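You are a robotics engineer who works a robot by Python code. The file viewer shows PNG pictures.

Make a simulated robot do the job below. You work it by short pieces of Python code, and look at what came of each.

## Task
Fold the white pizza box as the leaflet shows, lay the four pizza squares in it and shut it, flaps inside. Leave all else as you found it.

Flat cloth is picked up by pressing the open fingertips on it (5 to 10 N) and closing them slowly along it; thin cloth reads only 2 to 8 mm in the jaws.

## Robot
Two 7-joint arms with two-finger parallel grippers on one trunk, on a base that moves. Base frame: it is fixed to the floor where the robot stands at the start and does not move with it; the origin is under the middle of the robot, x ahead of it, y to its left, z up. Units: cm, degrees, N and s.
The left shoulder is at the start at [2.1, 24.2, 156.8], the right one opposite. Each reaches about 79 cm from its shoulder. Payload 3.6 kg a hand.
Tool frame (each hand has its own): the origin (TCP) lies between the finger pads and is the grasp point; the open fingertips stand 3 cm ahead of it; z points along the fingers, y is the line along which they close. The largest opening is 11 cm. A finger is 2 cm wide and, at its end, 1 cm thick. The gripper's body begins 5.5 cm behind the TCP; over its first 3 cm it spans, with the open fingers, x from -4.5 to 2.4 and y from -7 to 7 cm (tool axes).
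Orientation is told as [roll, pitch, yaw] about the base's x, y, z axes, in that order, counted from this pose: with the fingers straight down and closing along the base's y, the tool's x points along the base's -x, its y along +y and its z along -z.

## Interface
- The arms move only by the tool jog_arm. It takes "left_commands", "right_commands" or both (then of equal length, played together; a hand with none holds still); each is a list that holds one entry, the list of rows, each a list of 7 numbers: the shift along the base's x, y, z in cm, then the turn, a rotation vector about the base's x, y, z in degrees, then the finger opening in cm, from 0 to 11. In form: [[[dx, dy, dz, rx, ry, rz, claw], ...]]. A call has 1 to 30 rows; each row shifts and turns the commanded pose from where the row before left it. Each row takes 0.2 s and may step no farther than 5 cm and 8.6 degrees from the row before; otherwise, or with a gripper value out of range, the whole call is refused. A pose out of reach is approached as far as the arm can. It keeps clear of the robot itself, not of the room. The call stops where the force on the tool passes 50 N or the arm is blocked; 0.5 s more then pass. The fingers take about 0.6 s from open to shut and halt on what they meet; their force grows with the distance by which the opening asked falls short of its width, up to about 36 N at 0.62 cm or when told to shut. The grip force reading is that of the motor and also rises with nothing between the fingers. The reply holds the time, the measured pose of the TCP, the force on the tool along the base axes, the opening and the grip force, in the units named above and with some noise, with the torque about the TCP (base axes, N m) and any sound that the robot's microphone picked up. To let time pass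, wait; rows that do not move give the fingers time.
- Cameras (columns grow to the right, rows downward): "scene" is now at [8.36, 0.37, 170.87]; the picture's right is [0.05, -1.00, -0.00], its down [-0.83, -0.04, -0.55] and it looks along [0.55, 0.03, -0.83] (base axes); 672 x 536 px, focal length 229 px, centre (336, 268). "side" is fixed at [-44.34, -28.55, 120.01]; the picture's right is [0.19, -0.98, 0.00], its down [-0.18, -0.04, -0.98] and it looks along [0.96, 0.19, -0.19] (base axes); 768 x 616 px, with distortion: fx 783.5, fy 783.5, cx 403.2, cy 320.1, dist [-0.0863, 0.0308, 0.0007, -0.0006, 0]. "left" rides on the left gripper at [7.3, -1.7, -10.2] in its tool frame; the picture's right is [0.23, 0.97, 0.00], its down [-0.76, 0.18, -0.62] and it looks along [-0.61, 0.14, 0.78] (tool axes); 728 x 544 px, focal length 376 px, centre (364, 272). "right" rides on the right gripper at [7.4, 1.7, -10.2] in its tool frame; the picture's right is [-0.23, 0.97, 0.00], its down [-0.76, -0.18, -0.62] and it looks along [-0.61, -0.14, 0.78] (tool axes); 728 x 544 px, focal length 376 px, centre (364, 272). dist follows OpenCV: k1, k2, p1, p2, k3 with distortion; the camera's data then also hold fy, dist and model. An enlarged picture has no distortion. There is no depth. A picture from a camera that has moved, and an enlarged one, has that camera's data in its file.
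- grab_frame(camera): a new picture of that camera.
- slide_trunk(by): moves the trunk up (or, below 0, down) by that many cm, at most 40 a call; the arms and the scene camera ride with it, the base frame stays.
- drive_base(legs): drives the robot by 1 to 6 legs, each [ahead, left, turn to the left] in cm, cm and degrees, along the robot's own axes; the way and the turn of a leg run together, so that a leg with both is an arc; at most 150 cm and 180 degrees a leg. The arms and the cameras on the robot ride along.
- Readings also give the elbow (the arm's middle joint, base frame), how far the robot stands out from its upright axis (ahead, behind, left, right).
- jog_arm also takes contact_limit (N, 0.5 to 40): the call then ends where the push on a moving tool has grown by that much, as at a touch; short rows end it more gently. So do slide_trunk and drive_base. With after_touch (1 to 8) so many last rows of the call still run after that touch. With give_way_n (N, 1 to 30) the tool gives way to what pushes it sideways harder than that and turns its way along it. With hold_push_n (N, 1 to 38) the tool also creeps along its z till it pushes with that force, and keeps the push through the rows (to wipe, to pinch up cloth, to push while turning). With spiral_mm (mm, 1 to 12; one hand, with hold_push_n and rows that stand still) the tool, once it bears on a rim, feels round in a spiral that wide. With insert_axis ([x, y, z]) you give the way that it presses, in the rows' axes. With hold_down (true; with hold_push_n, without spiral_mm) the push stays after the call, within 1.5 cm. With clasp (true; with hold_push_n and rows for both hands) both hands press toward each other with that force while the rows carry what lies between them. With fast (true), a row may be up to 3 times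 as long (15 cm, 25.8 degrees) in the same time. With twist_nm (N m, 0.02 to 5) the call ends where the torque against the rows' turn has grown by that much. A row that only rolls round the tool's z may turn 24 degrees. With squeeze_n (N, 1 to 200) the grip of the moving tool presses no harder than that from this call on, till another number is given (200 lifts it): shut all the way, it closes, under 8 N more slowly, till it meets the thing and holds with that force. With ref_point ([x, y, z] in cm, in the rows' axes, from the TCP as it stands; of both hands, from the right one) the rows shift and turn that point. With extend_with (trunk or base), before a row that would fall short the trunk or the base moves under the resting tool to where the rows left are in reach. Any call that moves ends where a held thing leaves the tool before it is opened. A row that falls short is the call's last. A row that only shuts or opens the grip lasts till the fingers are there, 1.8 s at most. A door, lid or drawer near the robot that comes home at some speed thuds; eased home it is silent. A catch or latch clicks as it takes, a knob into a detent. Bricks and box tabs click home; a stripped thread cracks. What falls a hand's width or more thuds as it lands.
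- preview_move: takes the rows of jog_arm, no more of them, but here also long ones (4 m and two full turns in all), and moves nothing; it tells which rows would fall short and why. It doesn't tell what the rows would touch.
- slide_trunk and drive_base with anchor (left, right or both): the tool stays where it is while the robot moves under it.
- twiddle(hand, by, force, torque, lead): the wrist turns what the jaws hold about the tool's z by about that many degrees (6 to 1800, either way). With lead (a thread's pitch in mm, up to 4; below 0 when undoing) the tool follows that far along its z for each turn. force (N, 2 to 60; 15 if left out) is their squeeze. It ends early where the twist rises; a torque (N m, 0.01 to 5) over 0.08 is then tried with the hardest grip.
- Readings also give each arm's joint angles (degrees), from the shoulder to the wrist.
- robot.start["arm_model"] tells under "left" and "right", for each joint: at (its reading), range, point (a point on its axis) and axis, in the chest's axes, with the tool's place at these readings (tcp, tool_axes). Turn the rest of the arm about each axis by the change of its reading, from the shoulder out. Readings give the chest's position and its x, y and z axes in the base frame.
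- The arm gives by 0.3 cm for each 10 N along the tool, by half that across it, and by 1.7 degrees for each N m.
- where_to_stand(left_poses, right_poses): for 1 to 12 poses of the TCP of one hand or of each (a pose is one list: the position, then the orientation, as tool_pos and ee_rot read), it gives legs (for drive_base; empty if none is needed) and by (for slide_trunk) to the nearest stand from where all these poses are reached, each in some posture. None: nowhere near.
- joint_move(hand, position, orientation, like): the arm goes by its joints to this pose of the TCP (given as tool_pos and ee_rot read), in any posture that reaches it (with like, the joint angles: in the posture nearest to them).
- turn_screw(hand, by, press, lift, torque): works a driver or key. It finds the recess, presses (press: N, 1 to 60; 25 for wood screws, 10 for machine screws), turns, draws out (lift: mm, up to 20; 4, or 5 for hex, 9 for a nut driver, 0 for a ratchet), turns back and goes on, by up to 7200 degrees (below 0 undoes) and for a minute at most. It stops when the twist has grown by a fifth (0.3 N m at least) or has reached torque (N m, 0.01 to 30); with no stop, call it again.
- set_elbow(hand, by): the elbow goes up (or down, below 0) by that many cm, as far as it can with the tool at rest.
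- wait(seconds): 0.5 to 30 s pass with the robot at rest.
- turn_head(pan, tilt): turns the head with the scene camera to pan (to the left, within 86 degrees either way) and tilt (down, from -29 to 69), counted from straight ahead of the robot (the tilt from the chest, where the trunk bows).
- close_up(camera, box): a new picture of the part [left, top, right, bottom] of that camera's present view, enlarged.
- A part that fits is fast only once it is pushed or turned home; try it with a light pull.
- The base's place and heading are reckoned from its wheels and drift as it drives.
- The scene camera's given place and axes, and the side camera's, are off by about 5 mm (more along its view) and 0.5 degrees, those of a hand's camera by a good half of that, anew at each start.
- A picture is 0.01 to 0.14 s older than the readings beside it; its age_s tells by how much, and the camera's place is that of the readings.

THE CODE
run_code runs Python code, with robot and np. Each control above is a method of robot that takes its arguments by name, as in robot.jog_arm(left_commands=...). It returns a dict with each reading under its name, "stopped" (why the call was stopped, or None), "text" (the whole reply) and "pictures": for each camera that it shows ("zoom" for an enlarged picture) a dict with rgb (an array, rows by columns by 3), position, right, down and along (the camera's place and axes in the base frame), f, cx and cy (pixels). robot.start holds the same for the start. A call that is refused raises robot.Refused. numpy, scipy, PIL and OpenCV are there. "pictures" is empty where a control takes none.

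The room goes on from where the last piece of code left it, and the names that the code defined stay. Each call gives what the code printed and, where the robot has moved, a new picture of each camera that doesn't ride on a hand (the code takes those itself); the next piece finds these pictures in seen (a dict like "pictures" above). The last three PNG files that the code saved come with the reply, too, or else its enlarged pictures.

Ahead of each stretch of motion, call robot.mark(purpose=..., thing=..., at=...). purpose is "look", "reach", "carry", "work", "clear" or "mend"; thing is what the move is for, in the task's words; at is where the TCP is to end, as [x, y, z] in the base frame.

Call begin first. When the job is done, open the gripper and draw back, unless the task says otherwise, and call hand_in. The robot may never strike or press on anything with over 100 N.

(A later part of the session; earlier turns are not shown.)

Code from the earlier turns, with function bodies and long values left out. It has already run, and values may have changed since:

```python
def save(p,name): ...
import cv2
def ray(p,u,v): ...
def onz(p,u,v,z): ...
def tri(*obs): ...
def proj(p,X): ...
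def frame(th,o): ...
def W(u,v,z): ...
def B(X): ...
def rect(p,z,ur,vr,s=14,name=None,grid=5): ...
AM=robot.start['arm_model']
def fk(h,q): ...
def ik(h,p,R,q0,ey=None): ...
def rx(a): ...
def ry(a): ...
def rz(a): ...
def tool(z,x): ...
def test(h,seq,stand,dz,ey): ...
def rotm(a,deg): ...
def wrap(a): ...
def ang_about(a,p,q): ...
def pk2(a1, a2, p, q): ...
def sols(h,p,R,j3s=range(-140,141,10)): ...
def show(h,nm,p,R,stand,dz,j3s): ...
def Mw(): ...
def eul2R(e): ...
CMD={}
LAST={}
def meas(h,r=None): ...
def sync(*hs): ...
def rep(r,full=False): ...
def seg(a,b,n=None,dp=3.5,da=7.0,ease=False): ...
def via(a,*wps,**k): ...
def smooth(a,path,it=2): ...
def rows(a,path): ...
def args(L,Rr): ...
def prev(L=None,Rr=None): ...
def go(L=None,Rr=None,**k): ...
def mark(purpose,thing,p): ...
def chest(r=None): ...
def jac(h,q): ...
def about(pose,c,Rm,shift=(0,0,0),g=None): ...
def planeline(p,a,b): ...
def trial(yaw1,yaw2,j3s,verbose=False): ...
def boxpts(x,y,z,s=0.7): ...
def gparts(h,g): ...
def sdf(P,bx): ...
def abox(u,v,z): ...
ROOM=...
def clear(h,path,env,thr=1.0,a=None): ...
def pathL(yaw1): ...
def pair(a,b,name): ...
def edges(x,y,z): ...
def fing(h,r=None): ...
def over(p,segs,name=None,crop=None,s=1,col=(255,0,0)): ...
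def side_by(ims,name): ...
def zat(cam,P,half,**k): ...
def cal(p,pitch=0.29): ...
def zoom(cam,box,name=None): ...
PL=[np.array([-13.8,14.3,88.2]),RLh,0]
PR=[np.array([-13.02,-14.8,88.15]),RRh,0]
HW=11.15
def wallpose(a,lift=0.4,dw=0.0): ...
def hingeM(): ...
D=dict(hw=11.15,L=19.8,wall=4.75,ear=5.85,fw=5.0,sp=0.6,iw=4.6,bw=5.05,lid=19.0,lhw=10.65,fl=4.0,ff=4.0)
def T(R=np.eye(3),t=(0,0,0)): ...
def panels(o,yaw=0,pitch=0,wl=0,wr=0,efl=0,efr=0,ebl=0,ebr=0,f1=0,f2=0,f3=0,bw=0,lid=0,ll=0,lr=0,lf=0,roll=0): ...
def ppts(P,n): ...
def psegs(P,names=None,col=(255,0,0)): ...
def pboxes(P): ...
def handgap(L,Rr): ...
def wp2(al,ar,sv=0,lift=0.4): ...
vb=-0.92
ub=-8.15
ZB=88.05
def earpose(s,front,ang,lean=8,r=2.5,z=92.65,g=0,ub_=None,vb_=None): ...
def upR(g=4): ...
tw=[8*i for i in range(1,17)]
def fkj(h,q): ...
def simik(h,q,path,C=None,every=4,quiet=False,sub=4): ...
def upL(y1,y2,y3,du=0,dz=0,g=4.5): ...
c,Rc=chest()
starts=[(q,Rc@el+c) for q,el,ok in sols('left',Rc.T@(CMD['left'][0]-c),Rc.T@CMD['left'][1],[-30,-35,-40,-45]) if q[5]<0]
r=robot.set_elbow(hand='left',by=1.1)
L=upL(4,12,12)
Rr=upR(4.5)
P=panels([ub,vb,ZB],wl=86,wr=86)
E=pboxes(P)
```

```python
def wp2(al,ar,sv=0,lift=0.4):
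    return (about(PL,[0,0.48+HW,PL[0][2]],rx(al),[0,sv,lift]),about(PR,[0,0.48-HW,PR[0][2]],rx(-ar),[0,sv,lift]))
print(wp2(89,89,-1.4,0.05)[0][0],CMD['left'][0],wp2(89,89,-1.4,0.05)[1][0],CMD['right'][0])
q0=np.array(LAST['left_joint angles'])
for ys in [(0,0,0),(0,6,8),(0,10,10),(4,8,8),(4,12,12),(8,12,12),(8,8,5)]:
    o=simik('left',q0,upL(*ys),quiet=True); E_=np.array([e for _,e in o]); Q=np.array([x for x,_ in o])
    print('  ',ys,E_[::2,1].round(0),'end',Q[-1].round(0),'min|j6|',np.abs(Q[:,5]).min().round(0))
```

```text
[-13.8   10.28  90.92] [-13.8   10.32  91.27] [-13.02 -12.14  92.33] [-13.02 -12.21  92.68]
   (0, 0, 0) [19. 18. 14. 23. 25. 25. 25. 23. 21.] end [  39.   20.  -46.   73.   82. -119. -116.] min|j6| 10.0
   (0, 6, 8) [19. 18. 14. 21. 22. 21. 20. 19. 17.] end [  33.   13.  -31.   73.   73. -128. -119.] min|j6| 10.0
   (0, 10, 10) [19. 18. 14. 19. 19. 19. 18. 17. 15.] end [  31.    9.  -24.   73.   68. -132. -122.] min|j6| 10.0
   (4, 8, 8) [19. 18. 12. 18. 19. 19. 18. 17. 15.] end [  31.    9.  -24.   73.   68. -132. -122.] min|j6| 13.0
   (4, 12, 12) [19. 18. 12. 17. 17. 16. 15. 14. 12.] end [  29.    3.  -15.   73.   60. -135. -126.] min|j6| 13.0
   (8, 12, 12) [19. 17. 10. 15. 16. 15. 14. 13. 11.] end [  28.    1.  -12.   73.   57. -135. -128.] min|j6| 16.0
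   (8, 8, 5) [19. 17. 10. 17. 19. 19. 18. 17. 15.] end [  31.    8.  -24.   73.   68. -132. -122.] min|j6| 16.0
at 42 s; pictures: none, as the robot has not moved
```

```python
r=robot.set_elbow(hand='left',by=1.0); rep(r)
q0=np.array(LAST['left_joint angles'])
for ys in [(4,8,8),(4,12,12),(8,12,12),(8,10,6),(6,14,10)]:
    o=simik('left',q0,upL(*ys)+[earpose(1,True,a) for a in tw],quiet=True); E_=np.array([e for _,e in o]); Q=np.array([x for x,_ in o])
    print('  ',ys,E_[::2,1].round(0),'end',Q[17].round(0),Q[-1].round(0),'min|j6|',np.abs(Q[:,5]).min().round(0))
L=upL(7,12,9); Rr=upR(4.5)
clear('left',L[2:],{**ROOM,**E},1.0,a=L[1]); clear('right',Rr[4:],{**ROOM,**E},1.0,a=Rr[3]); handgap(L,Rr); prev(L,Rr)
```

```text
t 43.0 stopped: None
L p [-13.7   10.33  91.24] err [ 0.1   0.   -0.03] 0.1 z [ 1. -0.  0.] x [-0.    0.03  1.  ] F [-0.27  2.96 -1.1 ] M [ 0.01 -0.02  0.13] g 0.21 21.7
   q [   1.   28.  -46.   79. -100.  -47.  -24.] elbow [-54.1  20.6 108. ]
R p [-12.93 -12.17  92.65] err [ 0.09  0.05 -0.03] 0.3 z [ 0.71  0.02 -0.71] x [ 0.71 -0.02  0.7 ] F [ 0.19 -1.12 -0.6 ] M [-0.03  0.09 -0.03] g 0.24 21.5
   q [  36.   13.  -88.   95.   23. -105.  -49.] elbow [-26.6 -40.9 111.1]
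   (4, 8, 8) [20. 20. 19. 21. 22. 22. 21. 20. 19. 17. 17. 16. 15. 15. 14. 13. 13.] end [  35.   15.  -36.   73.   76. -126. -118.] [  29.    4.  -17.   74.   54. -113.   -9.] min|j6| 31.0
   (4, 12, 12) [20. 20. 19. 20. 20. 20. 19. 18. 16. 15. 14. 13. 12. 11. 11. 10.  9.] end [  32.   11.  -28.   73.   71. -130. -120.] [  27.   -4.   -5.   74.   44. -116.  -16.] min|j6| 31.0
   (8, 12, 12) [20. 20. 17. 19. 19. 19. 18. 17. 15. 14. 13. 12. 11. 10.  9.  9.  8.] end [  31.    9.  -25.   73.   69. -131. -121.] [  27.   -6.   -2.   74.   41. -116.  -19.] min|j6| 34.0
   (8, 10, 6) [20. 20. 17. 19. 21. 21. 21. 20. 18. 17. 16. 15. 15. 14. 13. 12. 11.] end [  34.   14.  -33.   73.   75. -127. -119.] [  28.    2.  -13.   74.   51. -114.  -11.] min|j6| 34.0
   (6, 14, 10) [20. 20. 18. 19. 19. 19. 19. 17. 16. 14. 14. 13. 12. 11. 10.  9.  8.] end [  31.   10.  -26.   73.   70. -131. -121.] [  27.   -5.   -3.   74.   42. -116.  -18.] min|j6| 33.0
left clearance< 1.0 {('body', 'inner'): (0.73, 0.0)}
right clearance< 1.0 {}
hand gap (8.73, 7, 'body', 'body')
preview: 18 every row is in reach
at 43 s; pictures: scene, side
```

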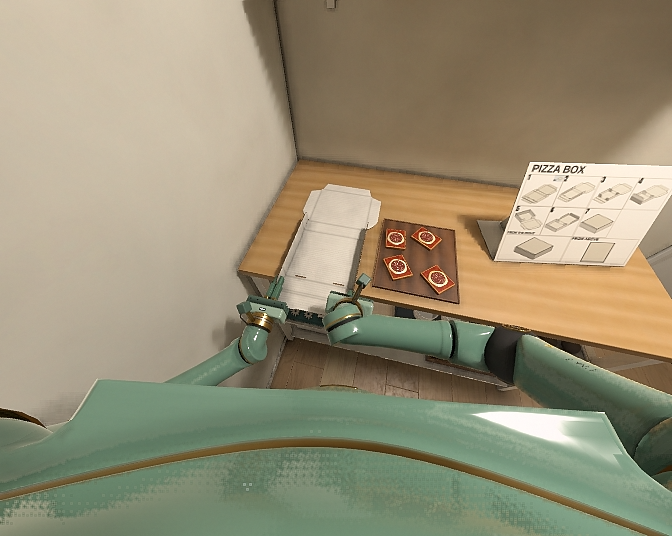

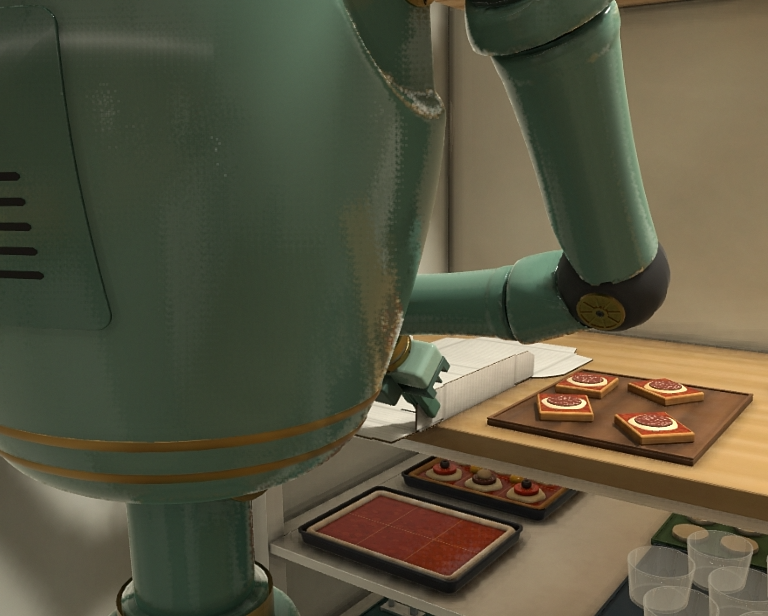

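```python
mark('clear','pizza box side walls',L[1][0])
r=go([L[0],L[1],L[1]],[Rr[1],Rr[3],Rr[3]])
Zs3=zoom('scene',[255,205,400,335])
def wl_over(Z,o,angs,name='o.png',s=1.8,**k):
    cols=[(255,0,0),(0,0,255),(0,160,0)]; sg=psegs(panels(o,**k),['base','back','lid'])
    for a,c in zip(angs,cols): sg+=psegs(panels(o,wl=a,wr=a,**k),['wallL','wallR'],c)
    over(Z,sg,name,s=s)
wl_over(Zs3,[ub,vb,ZB+.15],[90,80,70])
```

```text
t 43.8 stopped: None
L p [-13.76  10.19  90.72] err [ 0.04 -0.09 -0.2 ] 0.4 z [ 1. -0. -0.] x [0.   0.01 1.  ] F [ 0.31 -0.19 -0.1 ] M [ 0.04  0.01 -0.02] g 4.52 0.0
   q [   1.   27.  -46.   78. -101.  -47.  -25.] elbow [-53.8  20.3 108.2]
R p [-12.99 -12.11  92.17] err [ 0.03  0.03 -0.16] 0.3 z [ 0.71  0.01 -0.71] x [ 0.71 -0.02  0.71] F [-0.28 -0.35 -0.7 ] M [ 0.01 -0.    0.01] g 4.47 0.1
   q [  36.   13.  -88.   94.   23. -105.  -49.] elbow [-26.9 -40.9 111.1]
  | left joints allow a turn about the tool's z of: [170.0, -190.0]
  | right joints allow a turn about the tool's z of: [160.0, -170.0]
at 44 s; pictures: scene, side, o.png
```

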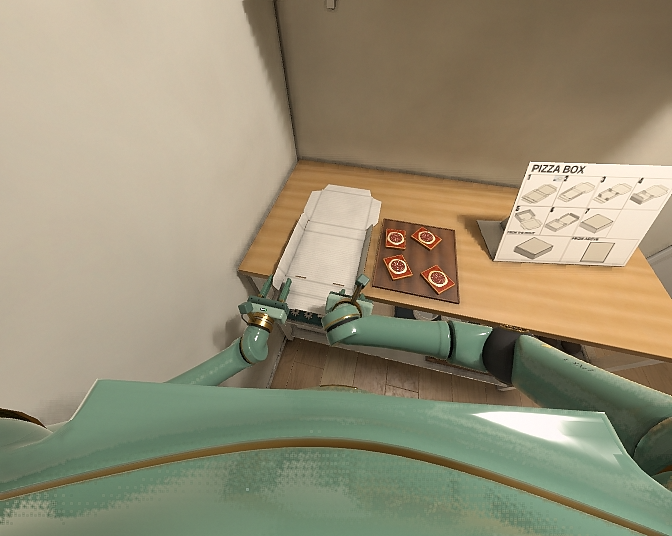

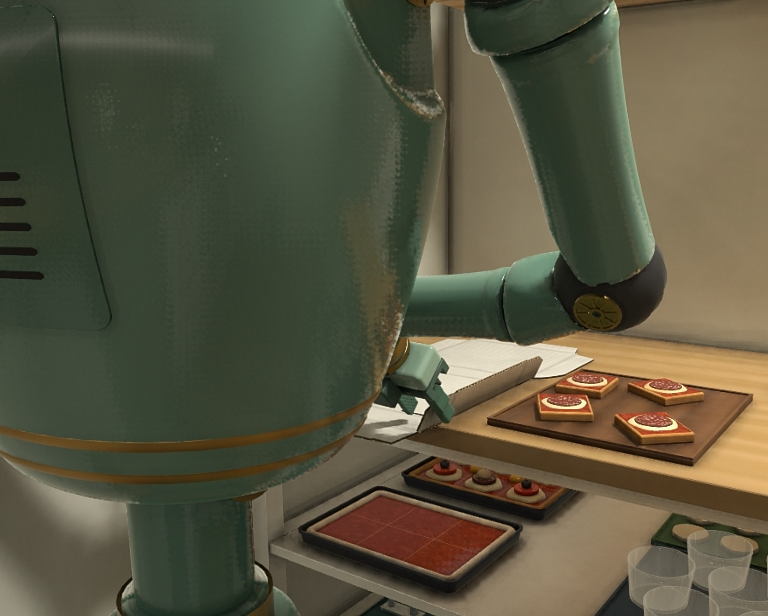

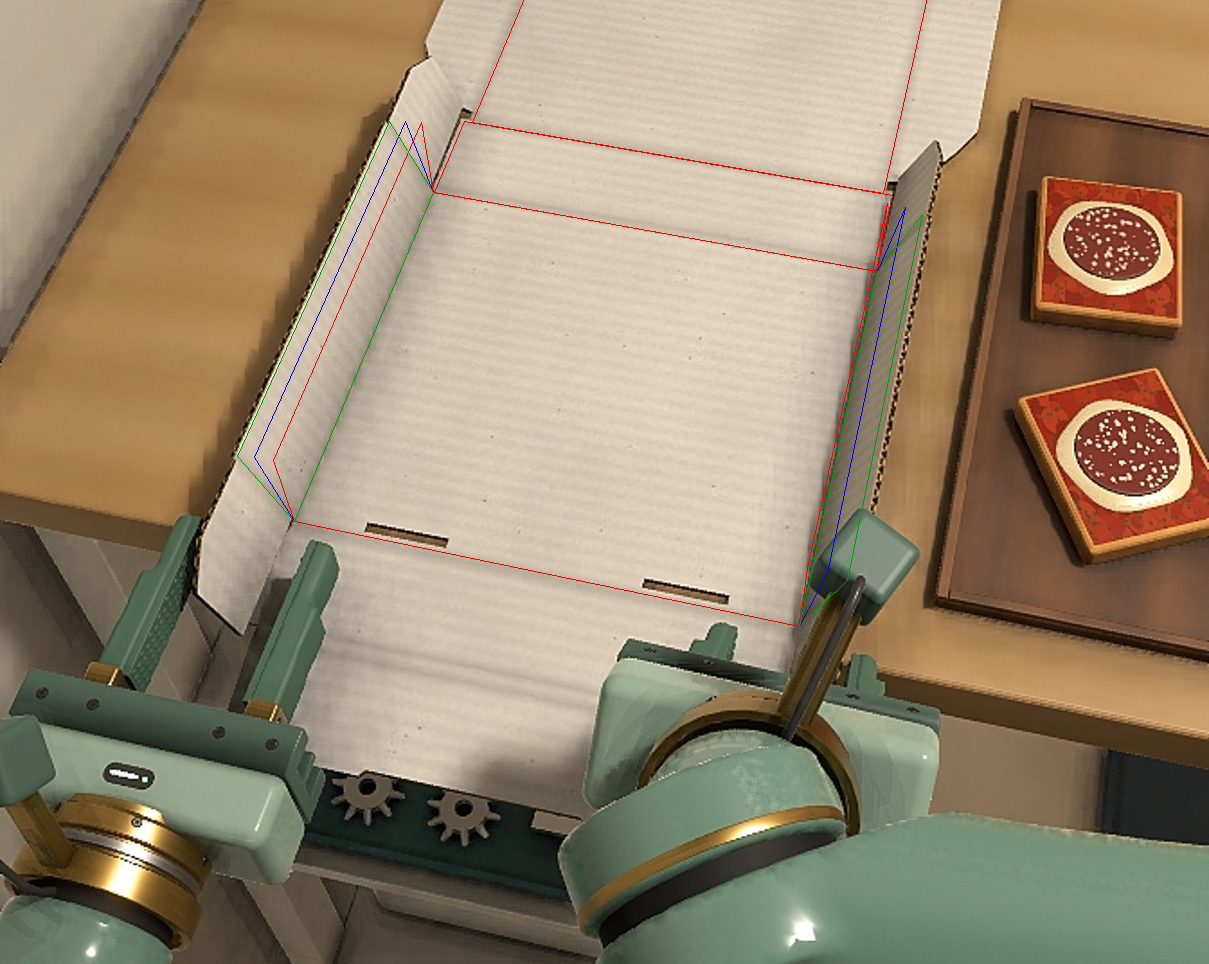

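```python
def tippose(s,dv,dz,u=None,lean=8,g=0):
    l=np.radians(lean); zt=np.array([0,-s*np.sin(l),-np.cos(l)]); inn=np.array([0,-s*np.cos(l),np.sin(l)])
    c=np.array([ub+4.5 if u is None else u,vb+s*(D['hw']+dv),ZB+dz])
    return [c-3*zt-inn*1.0,tool(zt,[1,0,0]),g]
def pushpose(s,th,r=3.7,**k):
    t=np.radians(th); return tippose(s,r*np.cos(t)+.15*np.sin(t),r*np.sin(t)-.15*np.cos(t),**k)
ZB=88.1
def upL2(y1,y2,y3):
    a=CMD['left']; w=a[1]; v=vb+11.15; e=tippose(1,3.1,3.7); e1=tippose(1,3.0,6.0,u=ub+3)
    return smooth(a,via(a,([-13.8,v+.3,91.9],rz(y1)@ry(15)@w,6,3),([-13.0,v+.3,94.2],rz(y2)@ry(35)@w,6,3),([-10.5,v+1,97.0],rz(y3)@ry(58)@w,4,4),(e1[0],rz(y3*.3)@ry(-10)@e[1],0,4),(e[0],e[1],0,3)),it=1)
def upR2():
    a=CMD['right']; e=tippose(-1,3.1,3.7); e1=tippose(-1,3.0,6.0,u=ub+3); v=vb-11.15
    return smooth(a,via(a,([-13,v-.9,93.0],None,6,3),([-11.5,v-1.2,97.0],ry(15)@a[1],5,6),(e1[0],ry(-8)@e[1],0,5),(e[0],e[1],0,3)),it=1)
q0=np.array(LAST['left_joint angles']); arcs=[90,100,110,120,130,140,150,157]
for ys in [(4,8,8),(7,12,12),(7,14,18),(7,18,25)]:
    o=simik('left',q0,upL2(*ys)+[pushpose(1,a) for a in arcs],quiet=True); E_=np.array([e for _,e in o]); Q=np.array([x for x,_ in o])
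    print('  ',ys,E_[::2,1].round(0),'end',Q[16].round(0),Q[-1].round(0),'min|j6|',np.abs(Q[:,5]).min().round(0))
E=pboxes(panels([ub,vb,ZB],wl=67,wr=62))
L=upL2(7,14,18); Rr=upR2()
clear('left',L,{**ROOM,**E},1.0); clear('right',Rr,{**ROOM,**E},1.0)
L2=L+[pushpose(1,a) for a in arcs]; R2=Rr+[pushpose(-1,a) for a in arcs]; handgap(L2,R2); prev(L2,R2)
for P_,h in ((L,'left'),(Rr,'right')): print(np.round([[np.linalg.norm(x[:3]),np.linalg.norm(x[3:6])] for x in rows(CMD[h],P_)],1).max(0))
```

```text
(4, 8, 8) [20. 19. 22. 23. 23. 23. 23. 22. 19. 18. 17. 17. 16.] end [  45.   17.  -36.   57.   77. -107. -139.] [  44.   11.  -39.   56.   72. -103. -135.] min|j6| 31.0
   (7, 12, 12) [20. 18. 20. 20. 20. 20. 20. 19. 18. 16. 16. 15. 15.] end [  43.   14.  -27.   57.   71. -110. -140.] [  42.    8.  -31.   56.   66. -106. -137.] min|j6| 33.0
   (7, 14, 18) [20. 18. 19. 19. 17. 17. 18. 18. 17. 15. 14. 14. 13.] end [  42.   11.  -21.   57.   67. -113. -142.] [  40.    6.  -25.   56.   62. -108. -138.] min|j6| 33.0
   (7, 18, 25) [20. 18. 18. 16. 14. 13. 15. 15. 15. 13. 13. 12. 12.] end [  40.    7.  -13.   57.   60. -116. -144.] [  39.    2.  -17.   56.   55. -111. -141.] min|j6| 33.0
left clearance< 1.0 {('f-', 'earFL'): (0.6, 0.0), ('body', 'inner'): (0.73, 0.0)}
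right clearance< 1.0 {('f+', 'earFR'): (0.31, 0.0), ('f-', 'wallR'): (0.72, 16.0)}
hand gap (8.27, 24, 'body', 'body')
preview: 25 every row is in reach
[1.6 7.1]
[1.4 4.6]
at 44 s; pictures: scene, side
```

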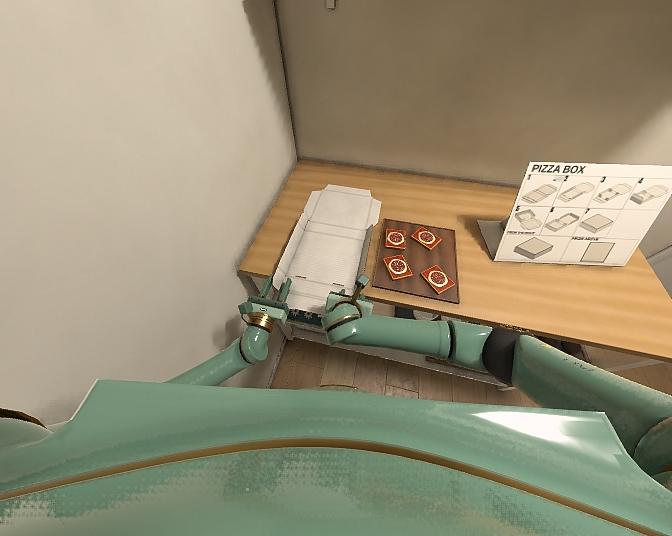

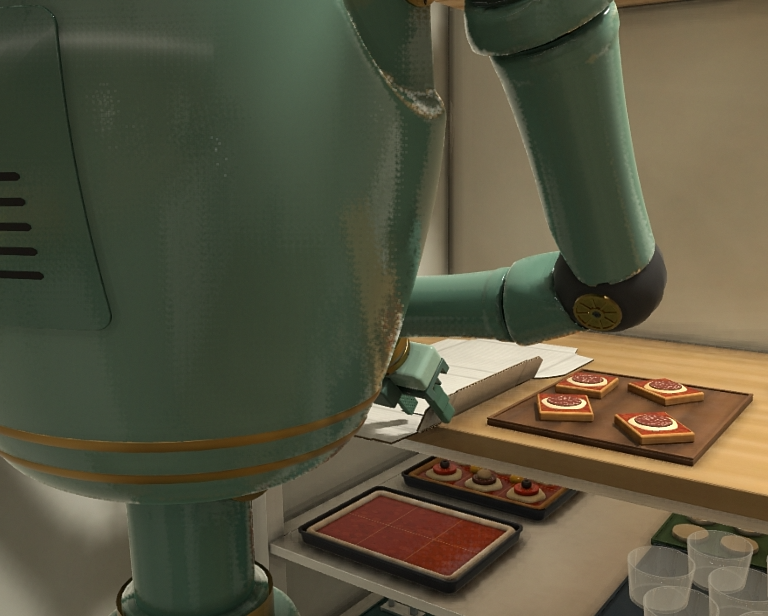

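```python
L=upL2(7,13,14); Rr=upR2()
mark('reach','pizza box side walls',L[-1][0])
r=go(L[:14],Rr[:14])
Zs3=zoom('scene',[255,205,400,335]); wl_over(Zs3,[ub,vb,ZB+.1],[70,60,50],s=1.5)
HL2=robot.grab_frame(camera='left')['pictures']['left'];HR2=robot.grab_frame(camera='right')['pictures']['right']
sg=psegs(panels([ub,vb,ZB],wl=65,wr=65))
side_by([over(HL2,sg),over(HR2,sg)],'hh.png')
```

```text
t 47.3 stopped: None
L p [-5.46 14.49 96.61] err [-0.1   0.06 -0.13] 0.6 z [ 0.18 -0.14 -0.97] x [0.98 0.07 0.17] F [ 0.22 -0.01 -0.2 ] M [-0.   -0.01 -0.01] g 0.46 0.0
   q [  32.   18.  -23.   78.   68. -109. -134.] elbow [-37.7  19.7 112.6]
R p [ -5.23 -16.22  96.7 ] err [ 0.11  0.11 -0.04] 0.5 z [ 0.13  0.15 -0.98] x [0.99 0.   0.13] F [ 0.49 -0.1  -0.5 ] M [ 0.03 -0.01 -0.01] g 1.15 0.0
   q [ 46.  21. -65.  87.  74. -98. -85.] elbow [-21.3 -44.3 116. ]
  | left joints allow a turn about the tool's z of: [40.0, -200.0]
  | right joints allow a turn about the tool's z of: [280.0, -90.0]
at 48 s; pictures: scene, side, o.png, hh.png
```

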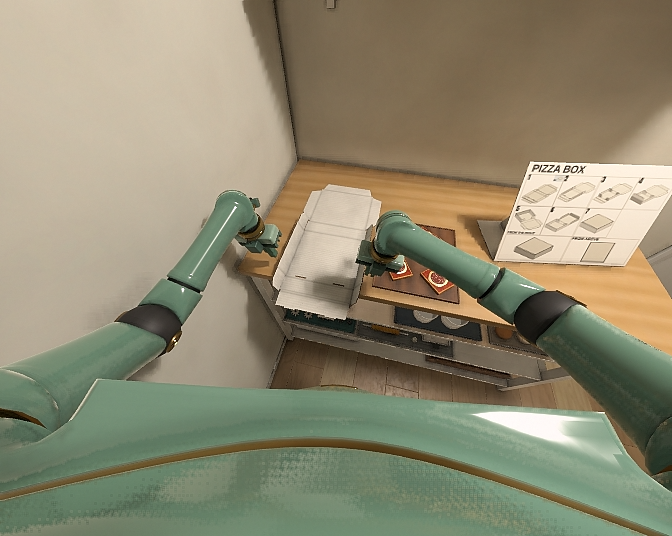

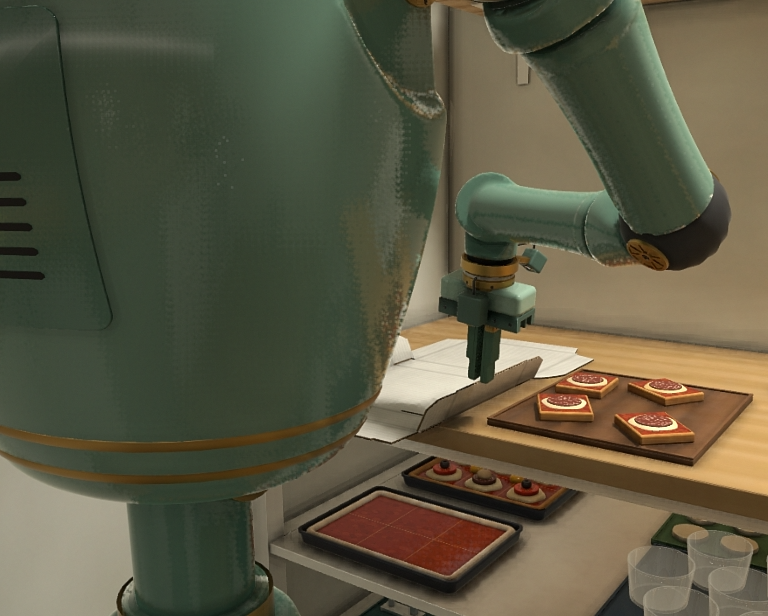

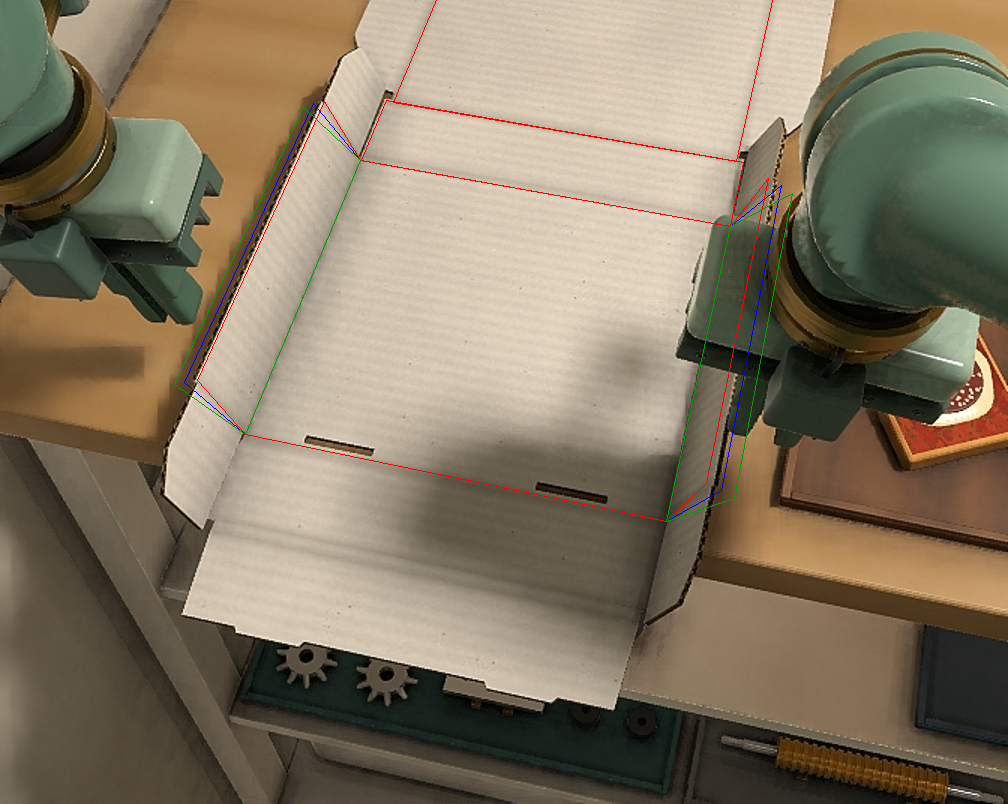

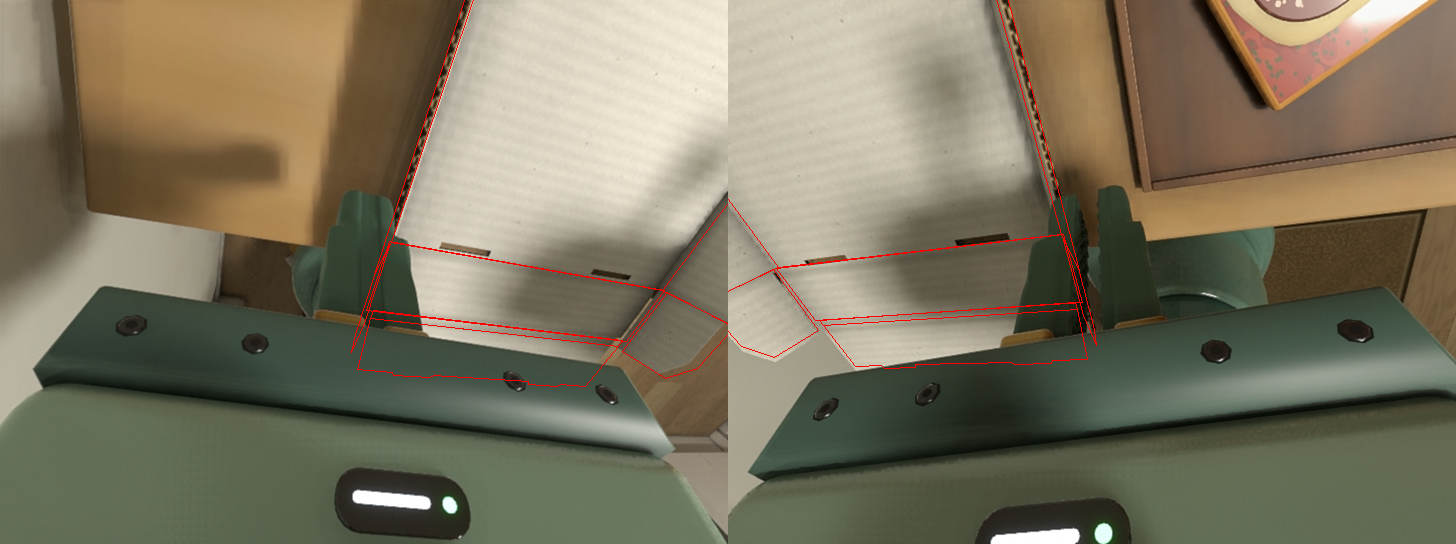

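```python
arcs=[90,100,110,120,130,139,147,153,157,157]
L2=L[14:]+[tippose(1,2.2,3.7),tippose(1,1.1,3.7)]+[pushpose(1,a) for a in arcs]; R2=Rr[14:]+[tippose(-1,2.2,3.7),tippose(-1,1.1,3.7)]+[pushpose(-1,a) for a in arcs]
mark('work','pizza box side walls',L2[-1][0])
r=go(L2,R2,contact_limit=14)
HL2=robot.grab_frame(camera='left')['pictures']['left'];HR2=robot.grab_frame(camera='right')['pictures']['right']
sg=psegs(panels([ub,vb,ZB],wl=157,wr=157))
side_by([over(HL2,sg),over(HR2,sg)],'hh.png')
Zs3=zoom('scene',[255,205,400,335]); over(Zs3,sg,'o.png',s=1.5)
```

```text
t 52.1 stopped: stopped in row 14 (right hand): the force on the tool changed by as much as was asked; the commanded pose now lies on the row's line, as far along as the tool got
L p [-3.54  9.03 93.66] err [0.11 0.74 1.14] 0.6 z [ 0.   -0.13 -0.99] x [1.   0.01 0.  ] F [-0.34  4.8   4.  ] M [0.07 0.03 0.02] g 0.0 15.8
   q [  42.    8.  -29.   58.   67. -109. -136.] elbow [-32.1  14.8 114.6]
R p [ -3.46 -10.79  93.47] err [ 0.19 -0.66  0.95] 0.4 z [ 0.    0.13 -0.99] x [1. 0. 0.] F [ 1.8 -3.9  3.3] M [-0.06 -0.05 -0.06] g 0.0 0.2
   q [ 50.   6. -64.  61.  77. -94. -95.] elbow [-20.5 -36.5 116.8]
  | left joints allow a turn about the tool's z of: [40.0, -290.0]
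  | right joints allow a turn about the tool's z of: [280.0, -70.0]
  | stopped in row 14 (right hand): the force on the tool changed by as much as was asked; the commanded pose now lies on the row's line, as far along as the tool got
at 52 s; pictures: scene, side, hh.png, o.png
```

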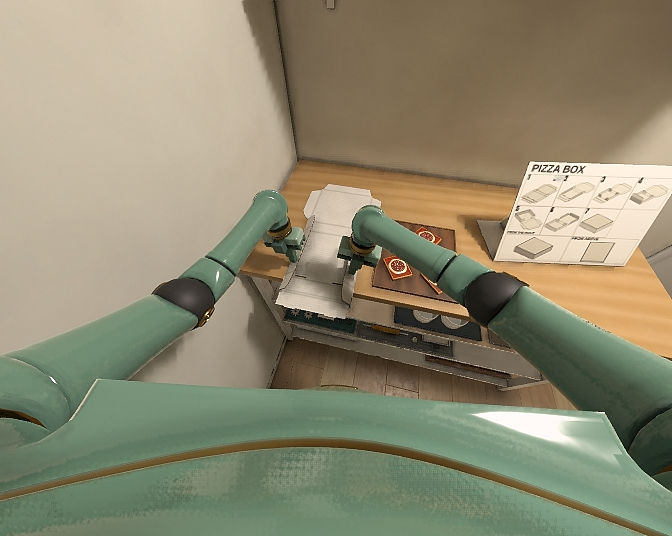

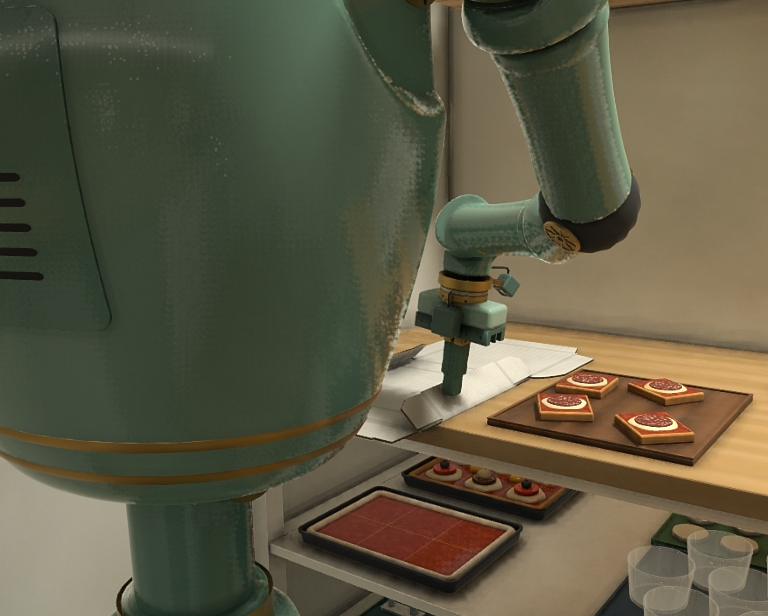

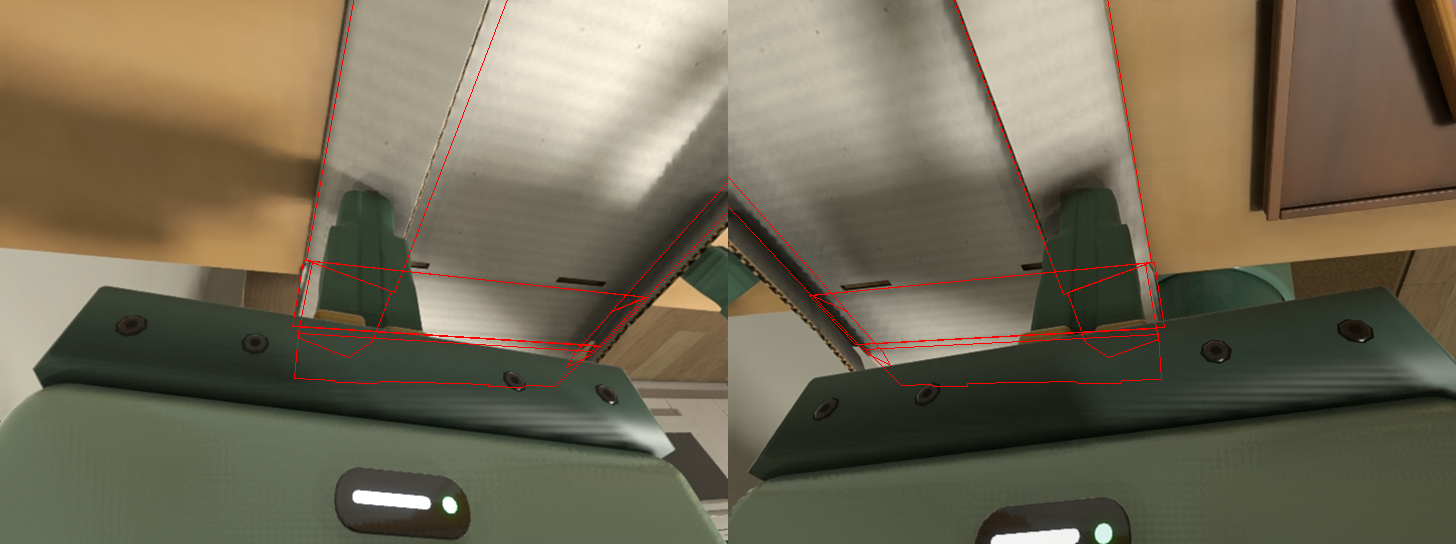

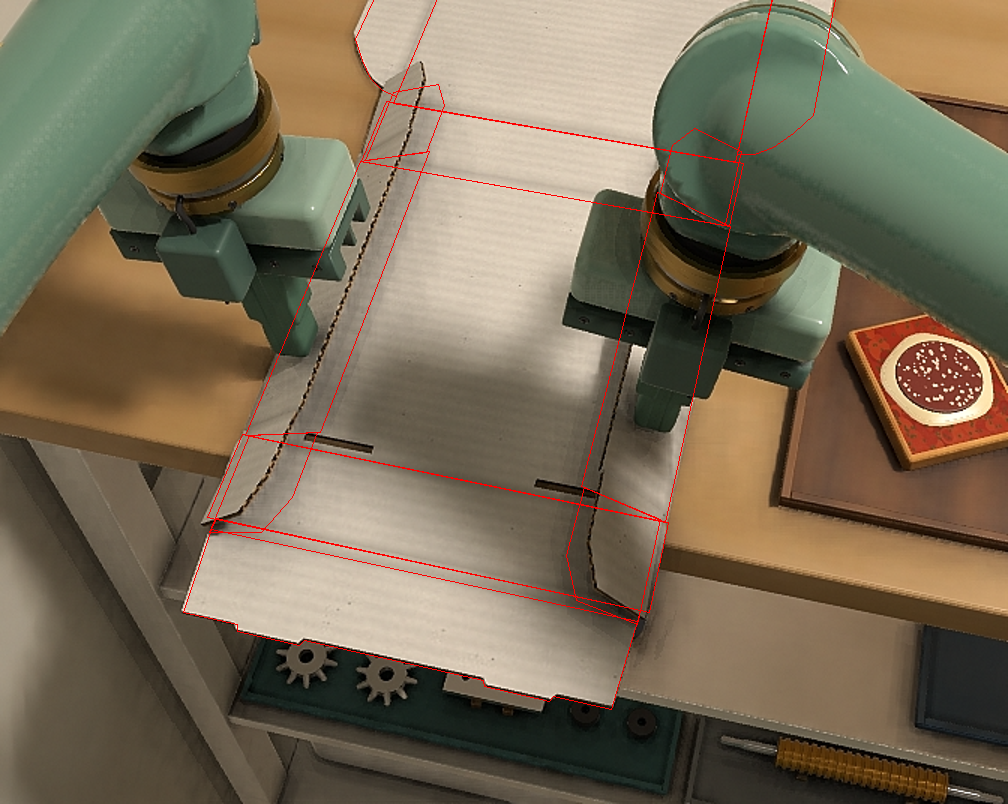

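```python
sync(); CMD['left'][2]=CMD['right'][2]=0
for i in range(3):
    r=robot.wait(seconds=2); LAST.update({k:v for k,v in r.items() if k!='pictures'})
    print([ (Mw().T@np.array(r[h+'_mean force'])).round(2) for h in ('left','right')],[meas(h)[0] for h in ('left','right')])
Zs3=zoom('scene',[255,205,400,335]); wl_over(Zs3,[ub,vb,ZB+.1],[125,135,145],s=1.8)
```

```text
[array([1.35, 5.46, 2.92]), array([ 0.7 , -5.09,  3.87])] [array([-3.56,  9.01, 93.66]), array([ -3.48, -10.75,  93.45])]
[array([1.67, 5.56, 2.98]), array([ 0.84, -5.23,  3.67])] [array([-3.55,  9.  , 93.66]), array([ -3.48, -10.75,  93.45])]
[array([1.38, 5.62, 2.98]), array([ 0.73, -5.15,  3.43])] [array([-3.56,  9.  , 93.66]), array([ -3.48, -10.75,  93.45])]
at 58 s; pictures: scene, side, o.png
```

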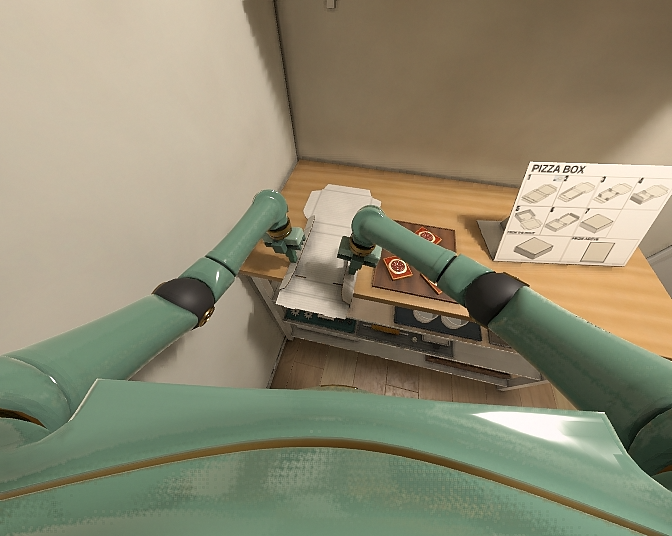

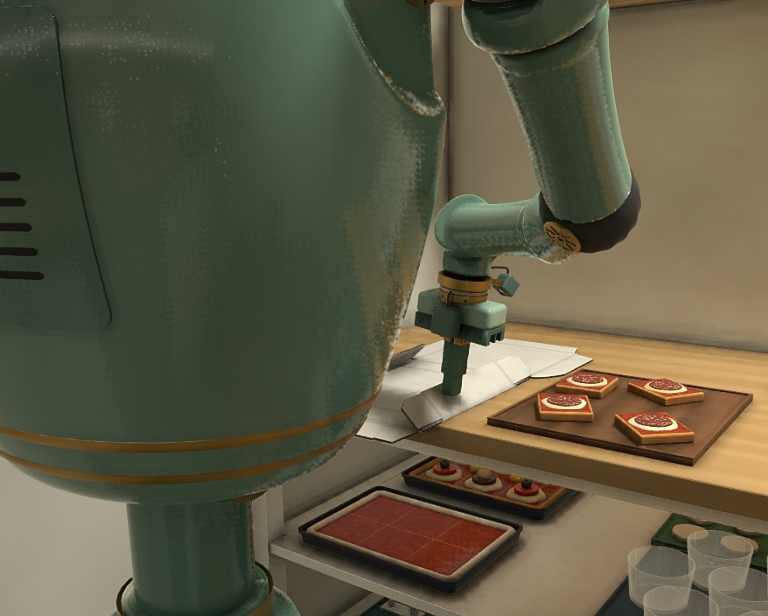

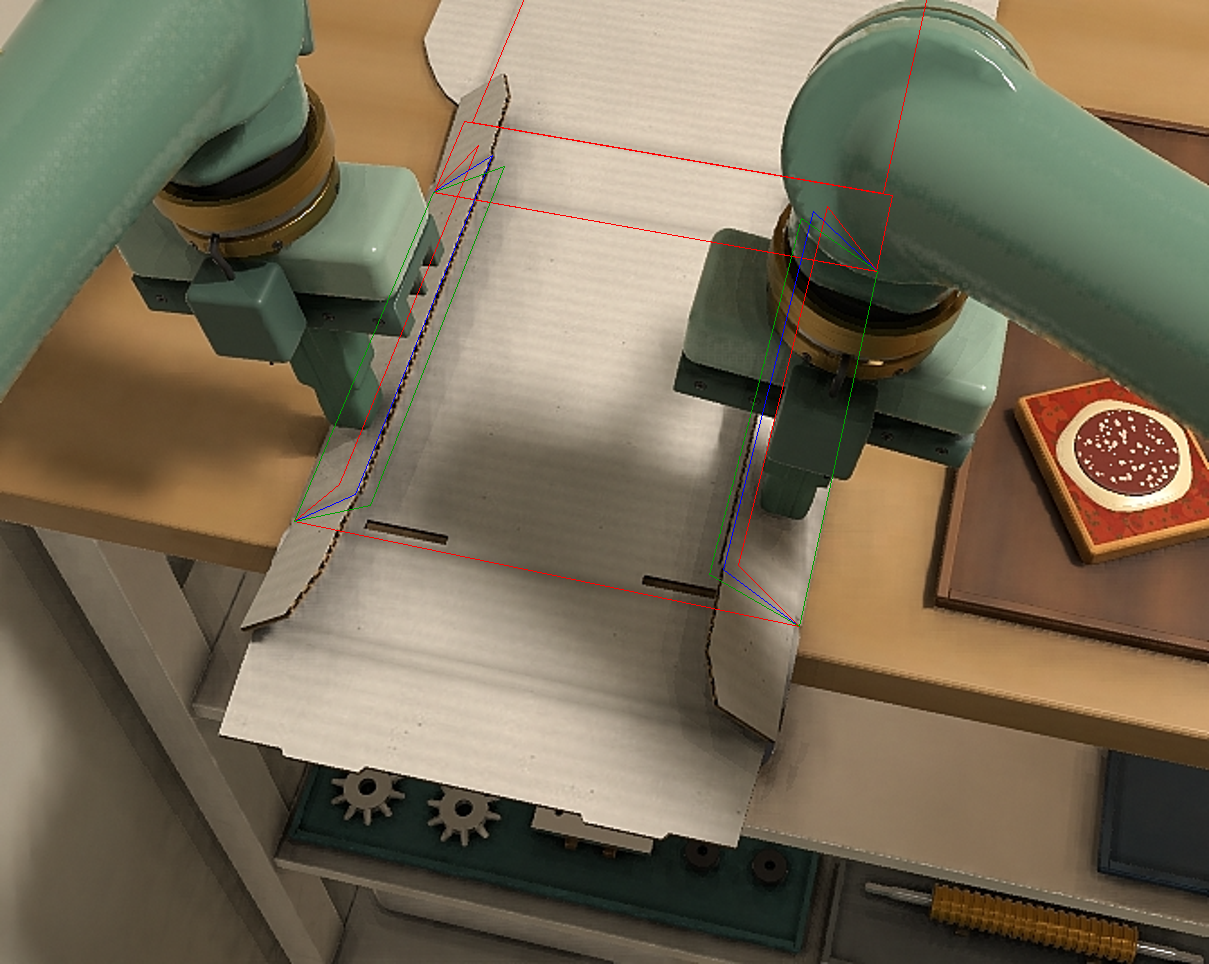

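```python
def shift(p,d,g=None): return [p[0]+np.array(d,float),p[1],p[2] if g is None else g]
def back_to_ears(s):
    h='left' if s==1 else 'right'; e=earpose(s,True,0,z=ZB+4.6)
    p=[pushpose(s,a) for a in (128,116,103,90)]+[tippose(s,1.2,3.9),tippose(s,2.1,4.5),tippose(s,2.1,5.7,u=ub+3.5)]
    return p+via(p[-1],(e[0]+[0.6,s*1.1,4.0],e[1],5,4))
L=back_to_ears(1); Rr=back_to_ears(-1); prev(L,Rr)
mark('reach','pizza box front ears',L[-1][0])
r=go(L,Rr)
Zs3=zoom('scene',[255,205,400,335]); wl_over(Zs3,[ub,vb,ZB+.1],[80,70,60],s=1.5)
def hands(sg,name='hh.png'):
    global HL2,HR2
    HL2=robot.grab_frame(camera='left')['pictures']['left'];HR2=robot.grab_frame(camera='right')['pictures']['right']
    side_by([over(HL2,sg),over(HR2,sg)],name)
hands(psegs(panels([ub,vb,ZB],wl=68,wr=68)))
```

```text
preview: 11 every row is in reach
t 60.8 stopped: None
L p [-10.1   11.13  96.37] err [-0.05 -0.2  -0.33] 0.6 z [-0.14 -0.01 -0.99] x [ 0.99 -0.01 -0.14] F [1.31 0.27 0.4 ] M [-0.02  0.    0.03] g 4.99 0.0
   q [  35.   14.  -30.   77.   83. -139. -112.] elbow [-35.6  17.7 112.7]
R p [-10.19 -13.21  96.53] err [-0.14 -0.04 -0.17] 0.9 z [-0.13  0.01 -0.99] x [ 0.99 -0.01 -0.13] F [-0.08  0.18 -0.5 ] M [-0.   -0.04 -0.02] g 5.0 0.0
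   q [  51.   12.  -69.   78.   93. -113.  -74.] elbow [-20.3 -39.6 117.2]
  | left joints allow a turn about the tool's z of: [60.0, -240.0]
  | right joints allow a turn about the tool's z of: [250.0, -90.0]
at 61 s; pictures: scene, side, o.png, hh.png
```

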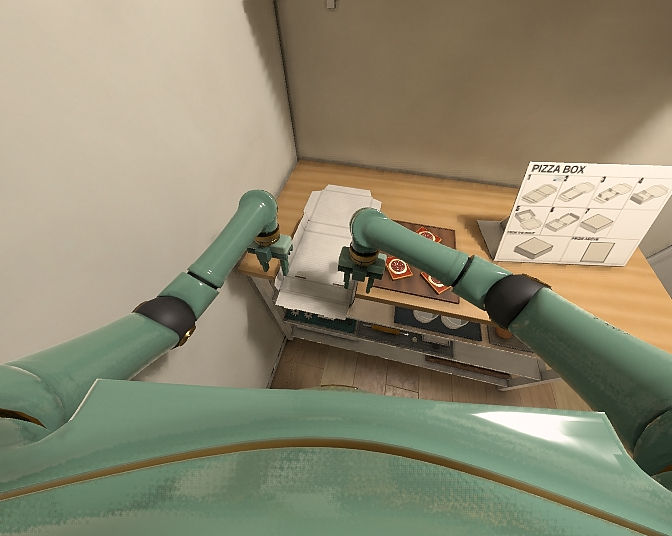

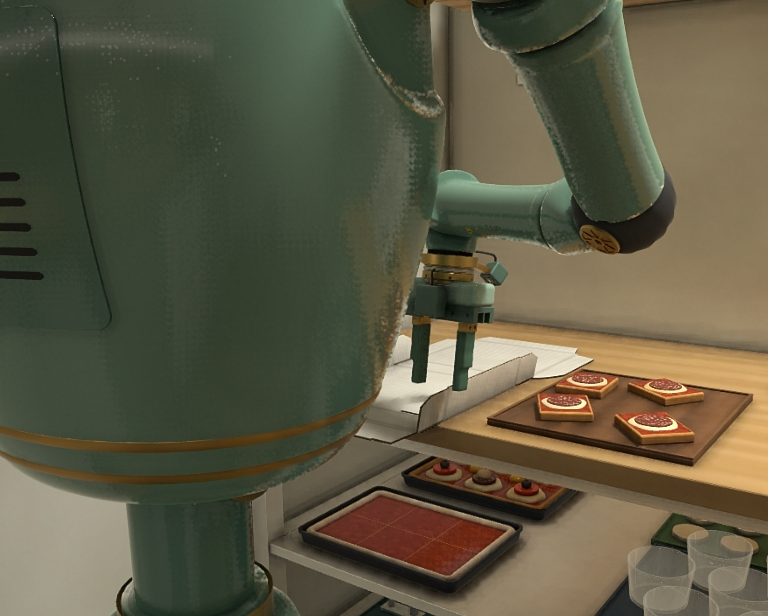

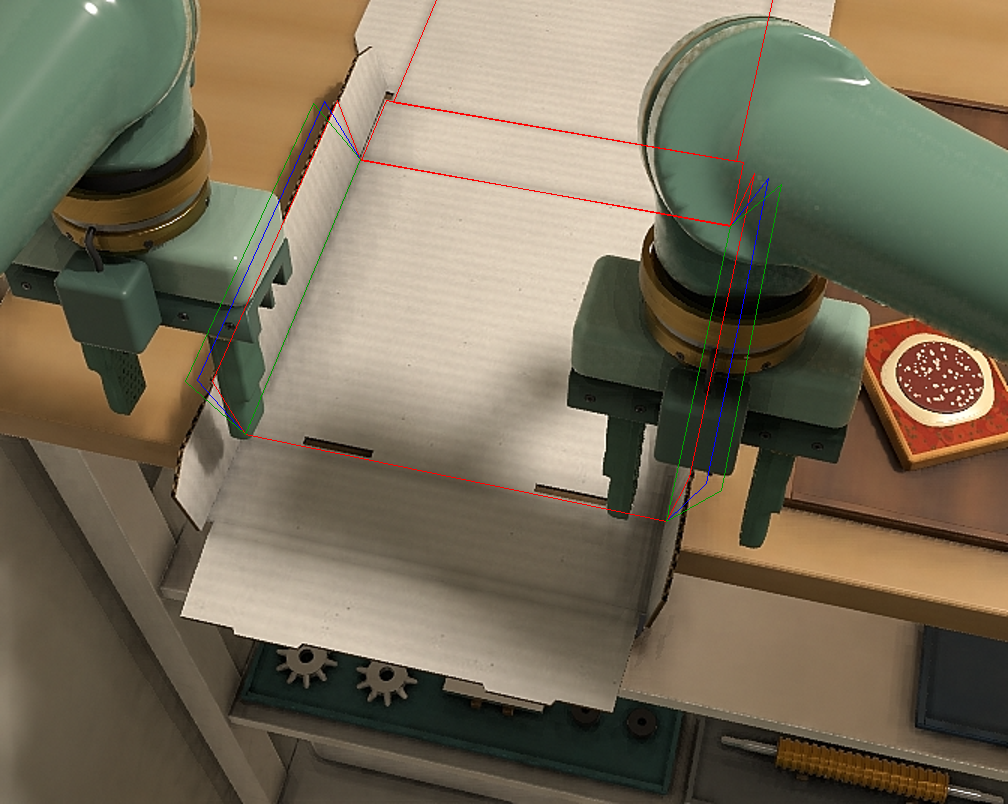

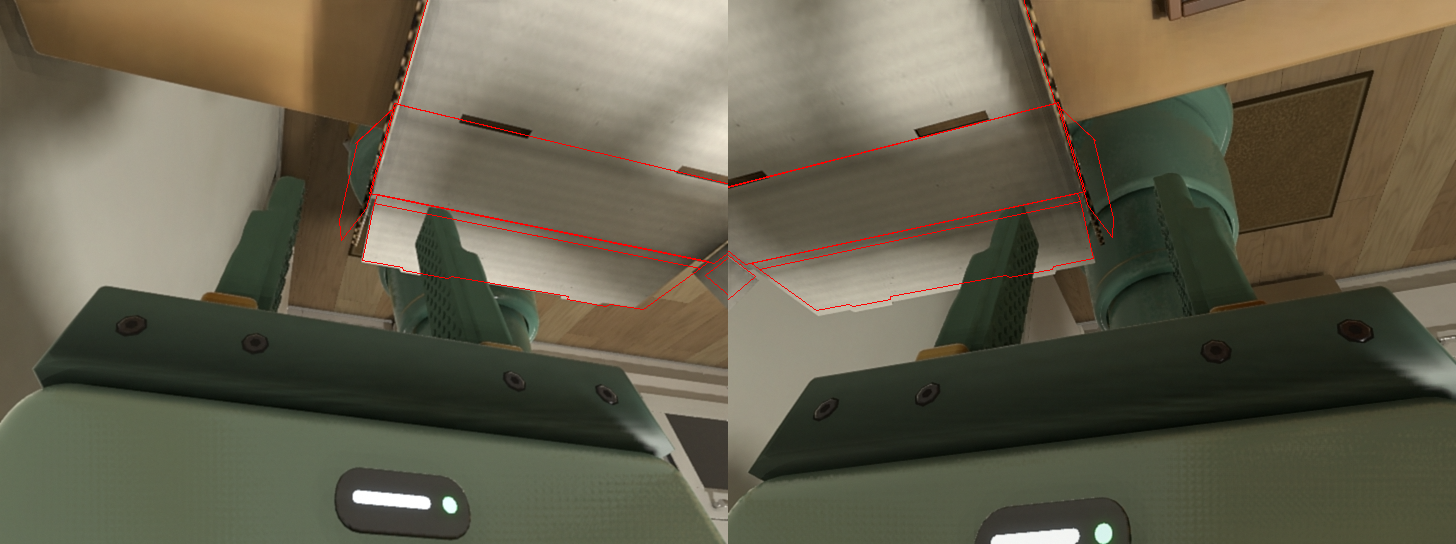

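```python
ub=-8.25
def ear_in(s,front,h,z=None,lean=8):
    z=z or ZB+4.65; e=earpose(s,front,0,z=z,lean=lean)
    return via(CMD[h],(e[0]+[0,s*.5,0.8],e[1],3.5,3),(e[0]+[0,s*.2,0],e[1],1.5,2),(e[0],e[1],0,1),(None,None,0,2))
tw=[3,9,17,25,33,41,49,57,65,73,81,89,97,105,113,120,126,130,131]
L=ear_in(1,True,'left'); Rr=ear_in(-1,True,'right')
L2=[earpose(1,True,a,z=ZB+4.7) for a in tw]; R2=[earpose(-1,True,a,z=ZB+4.7) for a in tw]
handgap(L2,R2); prev(L+L2,Rr+R2)
o=simik('left',LAST['left_joint angles'],L+L2,every=6);o=simik('right',LAST['right_joint angles'],Rr+R2,every=6)
mark('reach','pizza box front ears',L[-1][0])
r=go(L,Rr,squeeze_n=15)
hands(psegs(panels([ub,vb,ZB],wl=90,wr=90)))
```

```text
hand gap (7.64, 6, 'wrist', 'wrist')
preview: 27 every row is in reach
left 5 [  33.   13.  -32.   73.   74. -128. -118.] [-36.3  16.6 111.8]
left 11 [  32.   11.  -28.   73.   73. -128.  -96.] [-36.6  15.5 111.3]
left 17 [  30.    6.  -20.   74.   65. -123.  -56.] [-37.   13.3 110.5]
left 23 [  28.    2.  -13.   74.   53. -116.  -18.] [-37.2  11.  110. ]
left 26 [  28.    0.  -11.   74.   49. -115.  -10.] [-37.2  10.4 109.9]
right 5 [  48.    8.  -70.   71.   87. -108.  -79.] [-21.4 -37.4 115.8]
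right 11 [  47.    8.  -68.   71.   85. -104.  -57.] [-21.7 -37.4 115.5]
right 17 [ 45.   8. -65.  72.  77. -99. -13.] [-22.4 -37.2 114.7]
right 23 [ 42.   6. -60.  72.  67. -99.  32.] [-23.4 -36.8 113.9]
right 26 [  42.    6.  -59.   72.   65. -100.   43.] [-23.6 -36.7 113.7]
t 62.8 stopped: None
L p [-10.82  10.07  92.7 ] err [-0.07 -0.16 -0.05] 0.7 z [-0.14 -0.01 -0.99] x [ 0.99 -0.01 -0.14] F [-0.13  1.48  0.  ] M [ 0.02 -0.01  0.04] g 1.07 0.4
   q [  33.   13.  -31.   73.   74. -128. -120.] elbow [-36.5  16.2 111.9]
R p [-10.92 -11.95  92.59] err [-0.17  0.12 -0.16] 0.6 z [-0.14  0.01 -0.99] x [ 0.99 -0.01 -0.14] F [ 0.29 -0.86 -1.8 ] M [0.   0.   0.02] g 1.27 0.0
   q [  48.    8.  -70.   70.   87. -107.  -80.] elbow [-21.5 -37.4 115.9]
  | left joints allow a turn about the tool's z of: [50.0, -200.0]
  | right joints allow a turn about the tool's z of: [250.0, -90.0]
at 63 s; pictures: scene, side, hh.png
```

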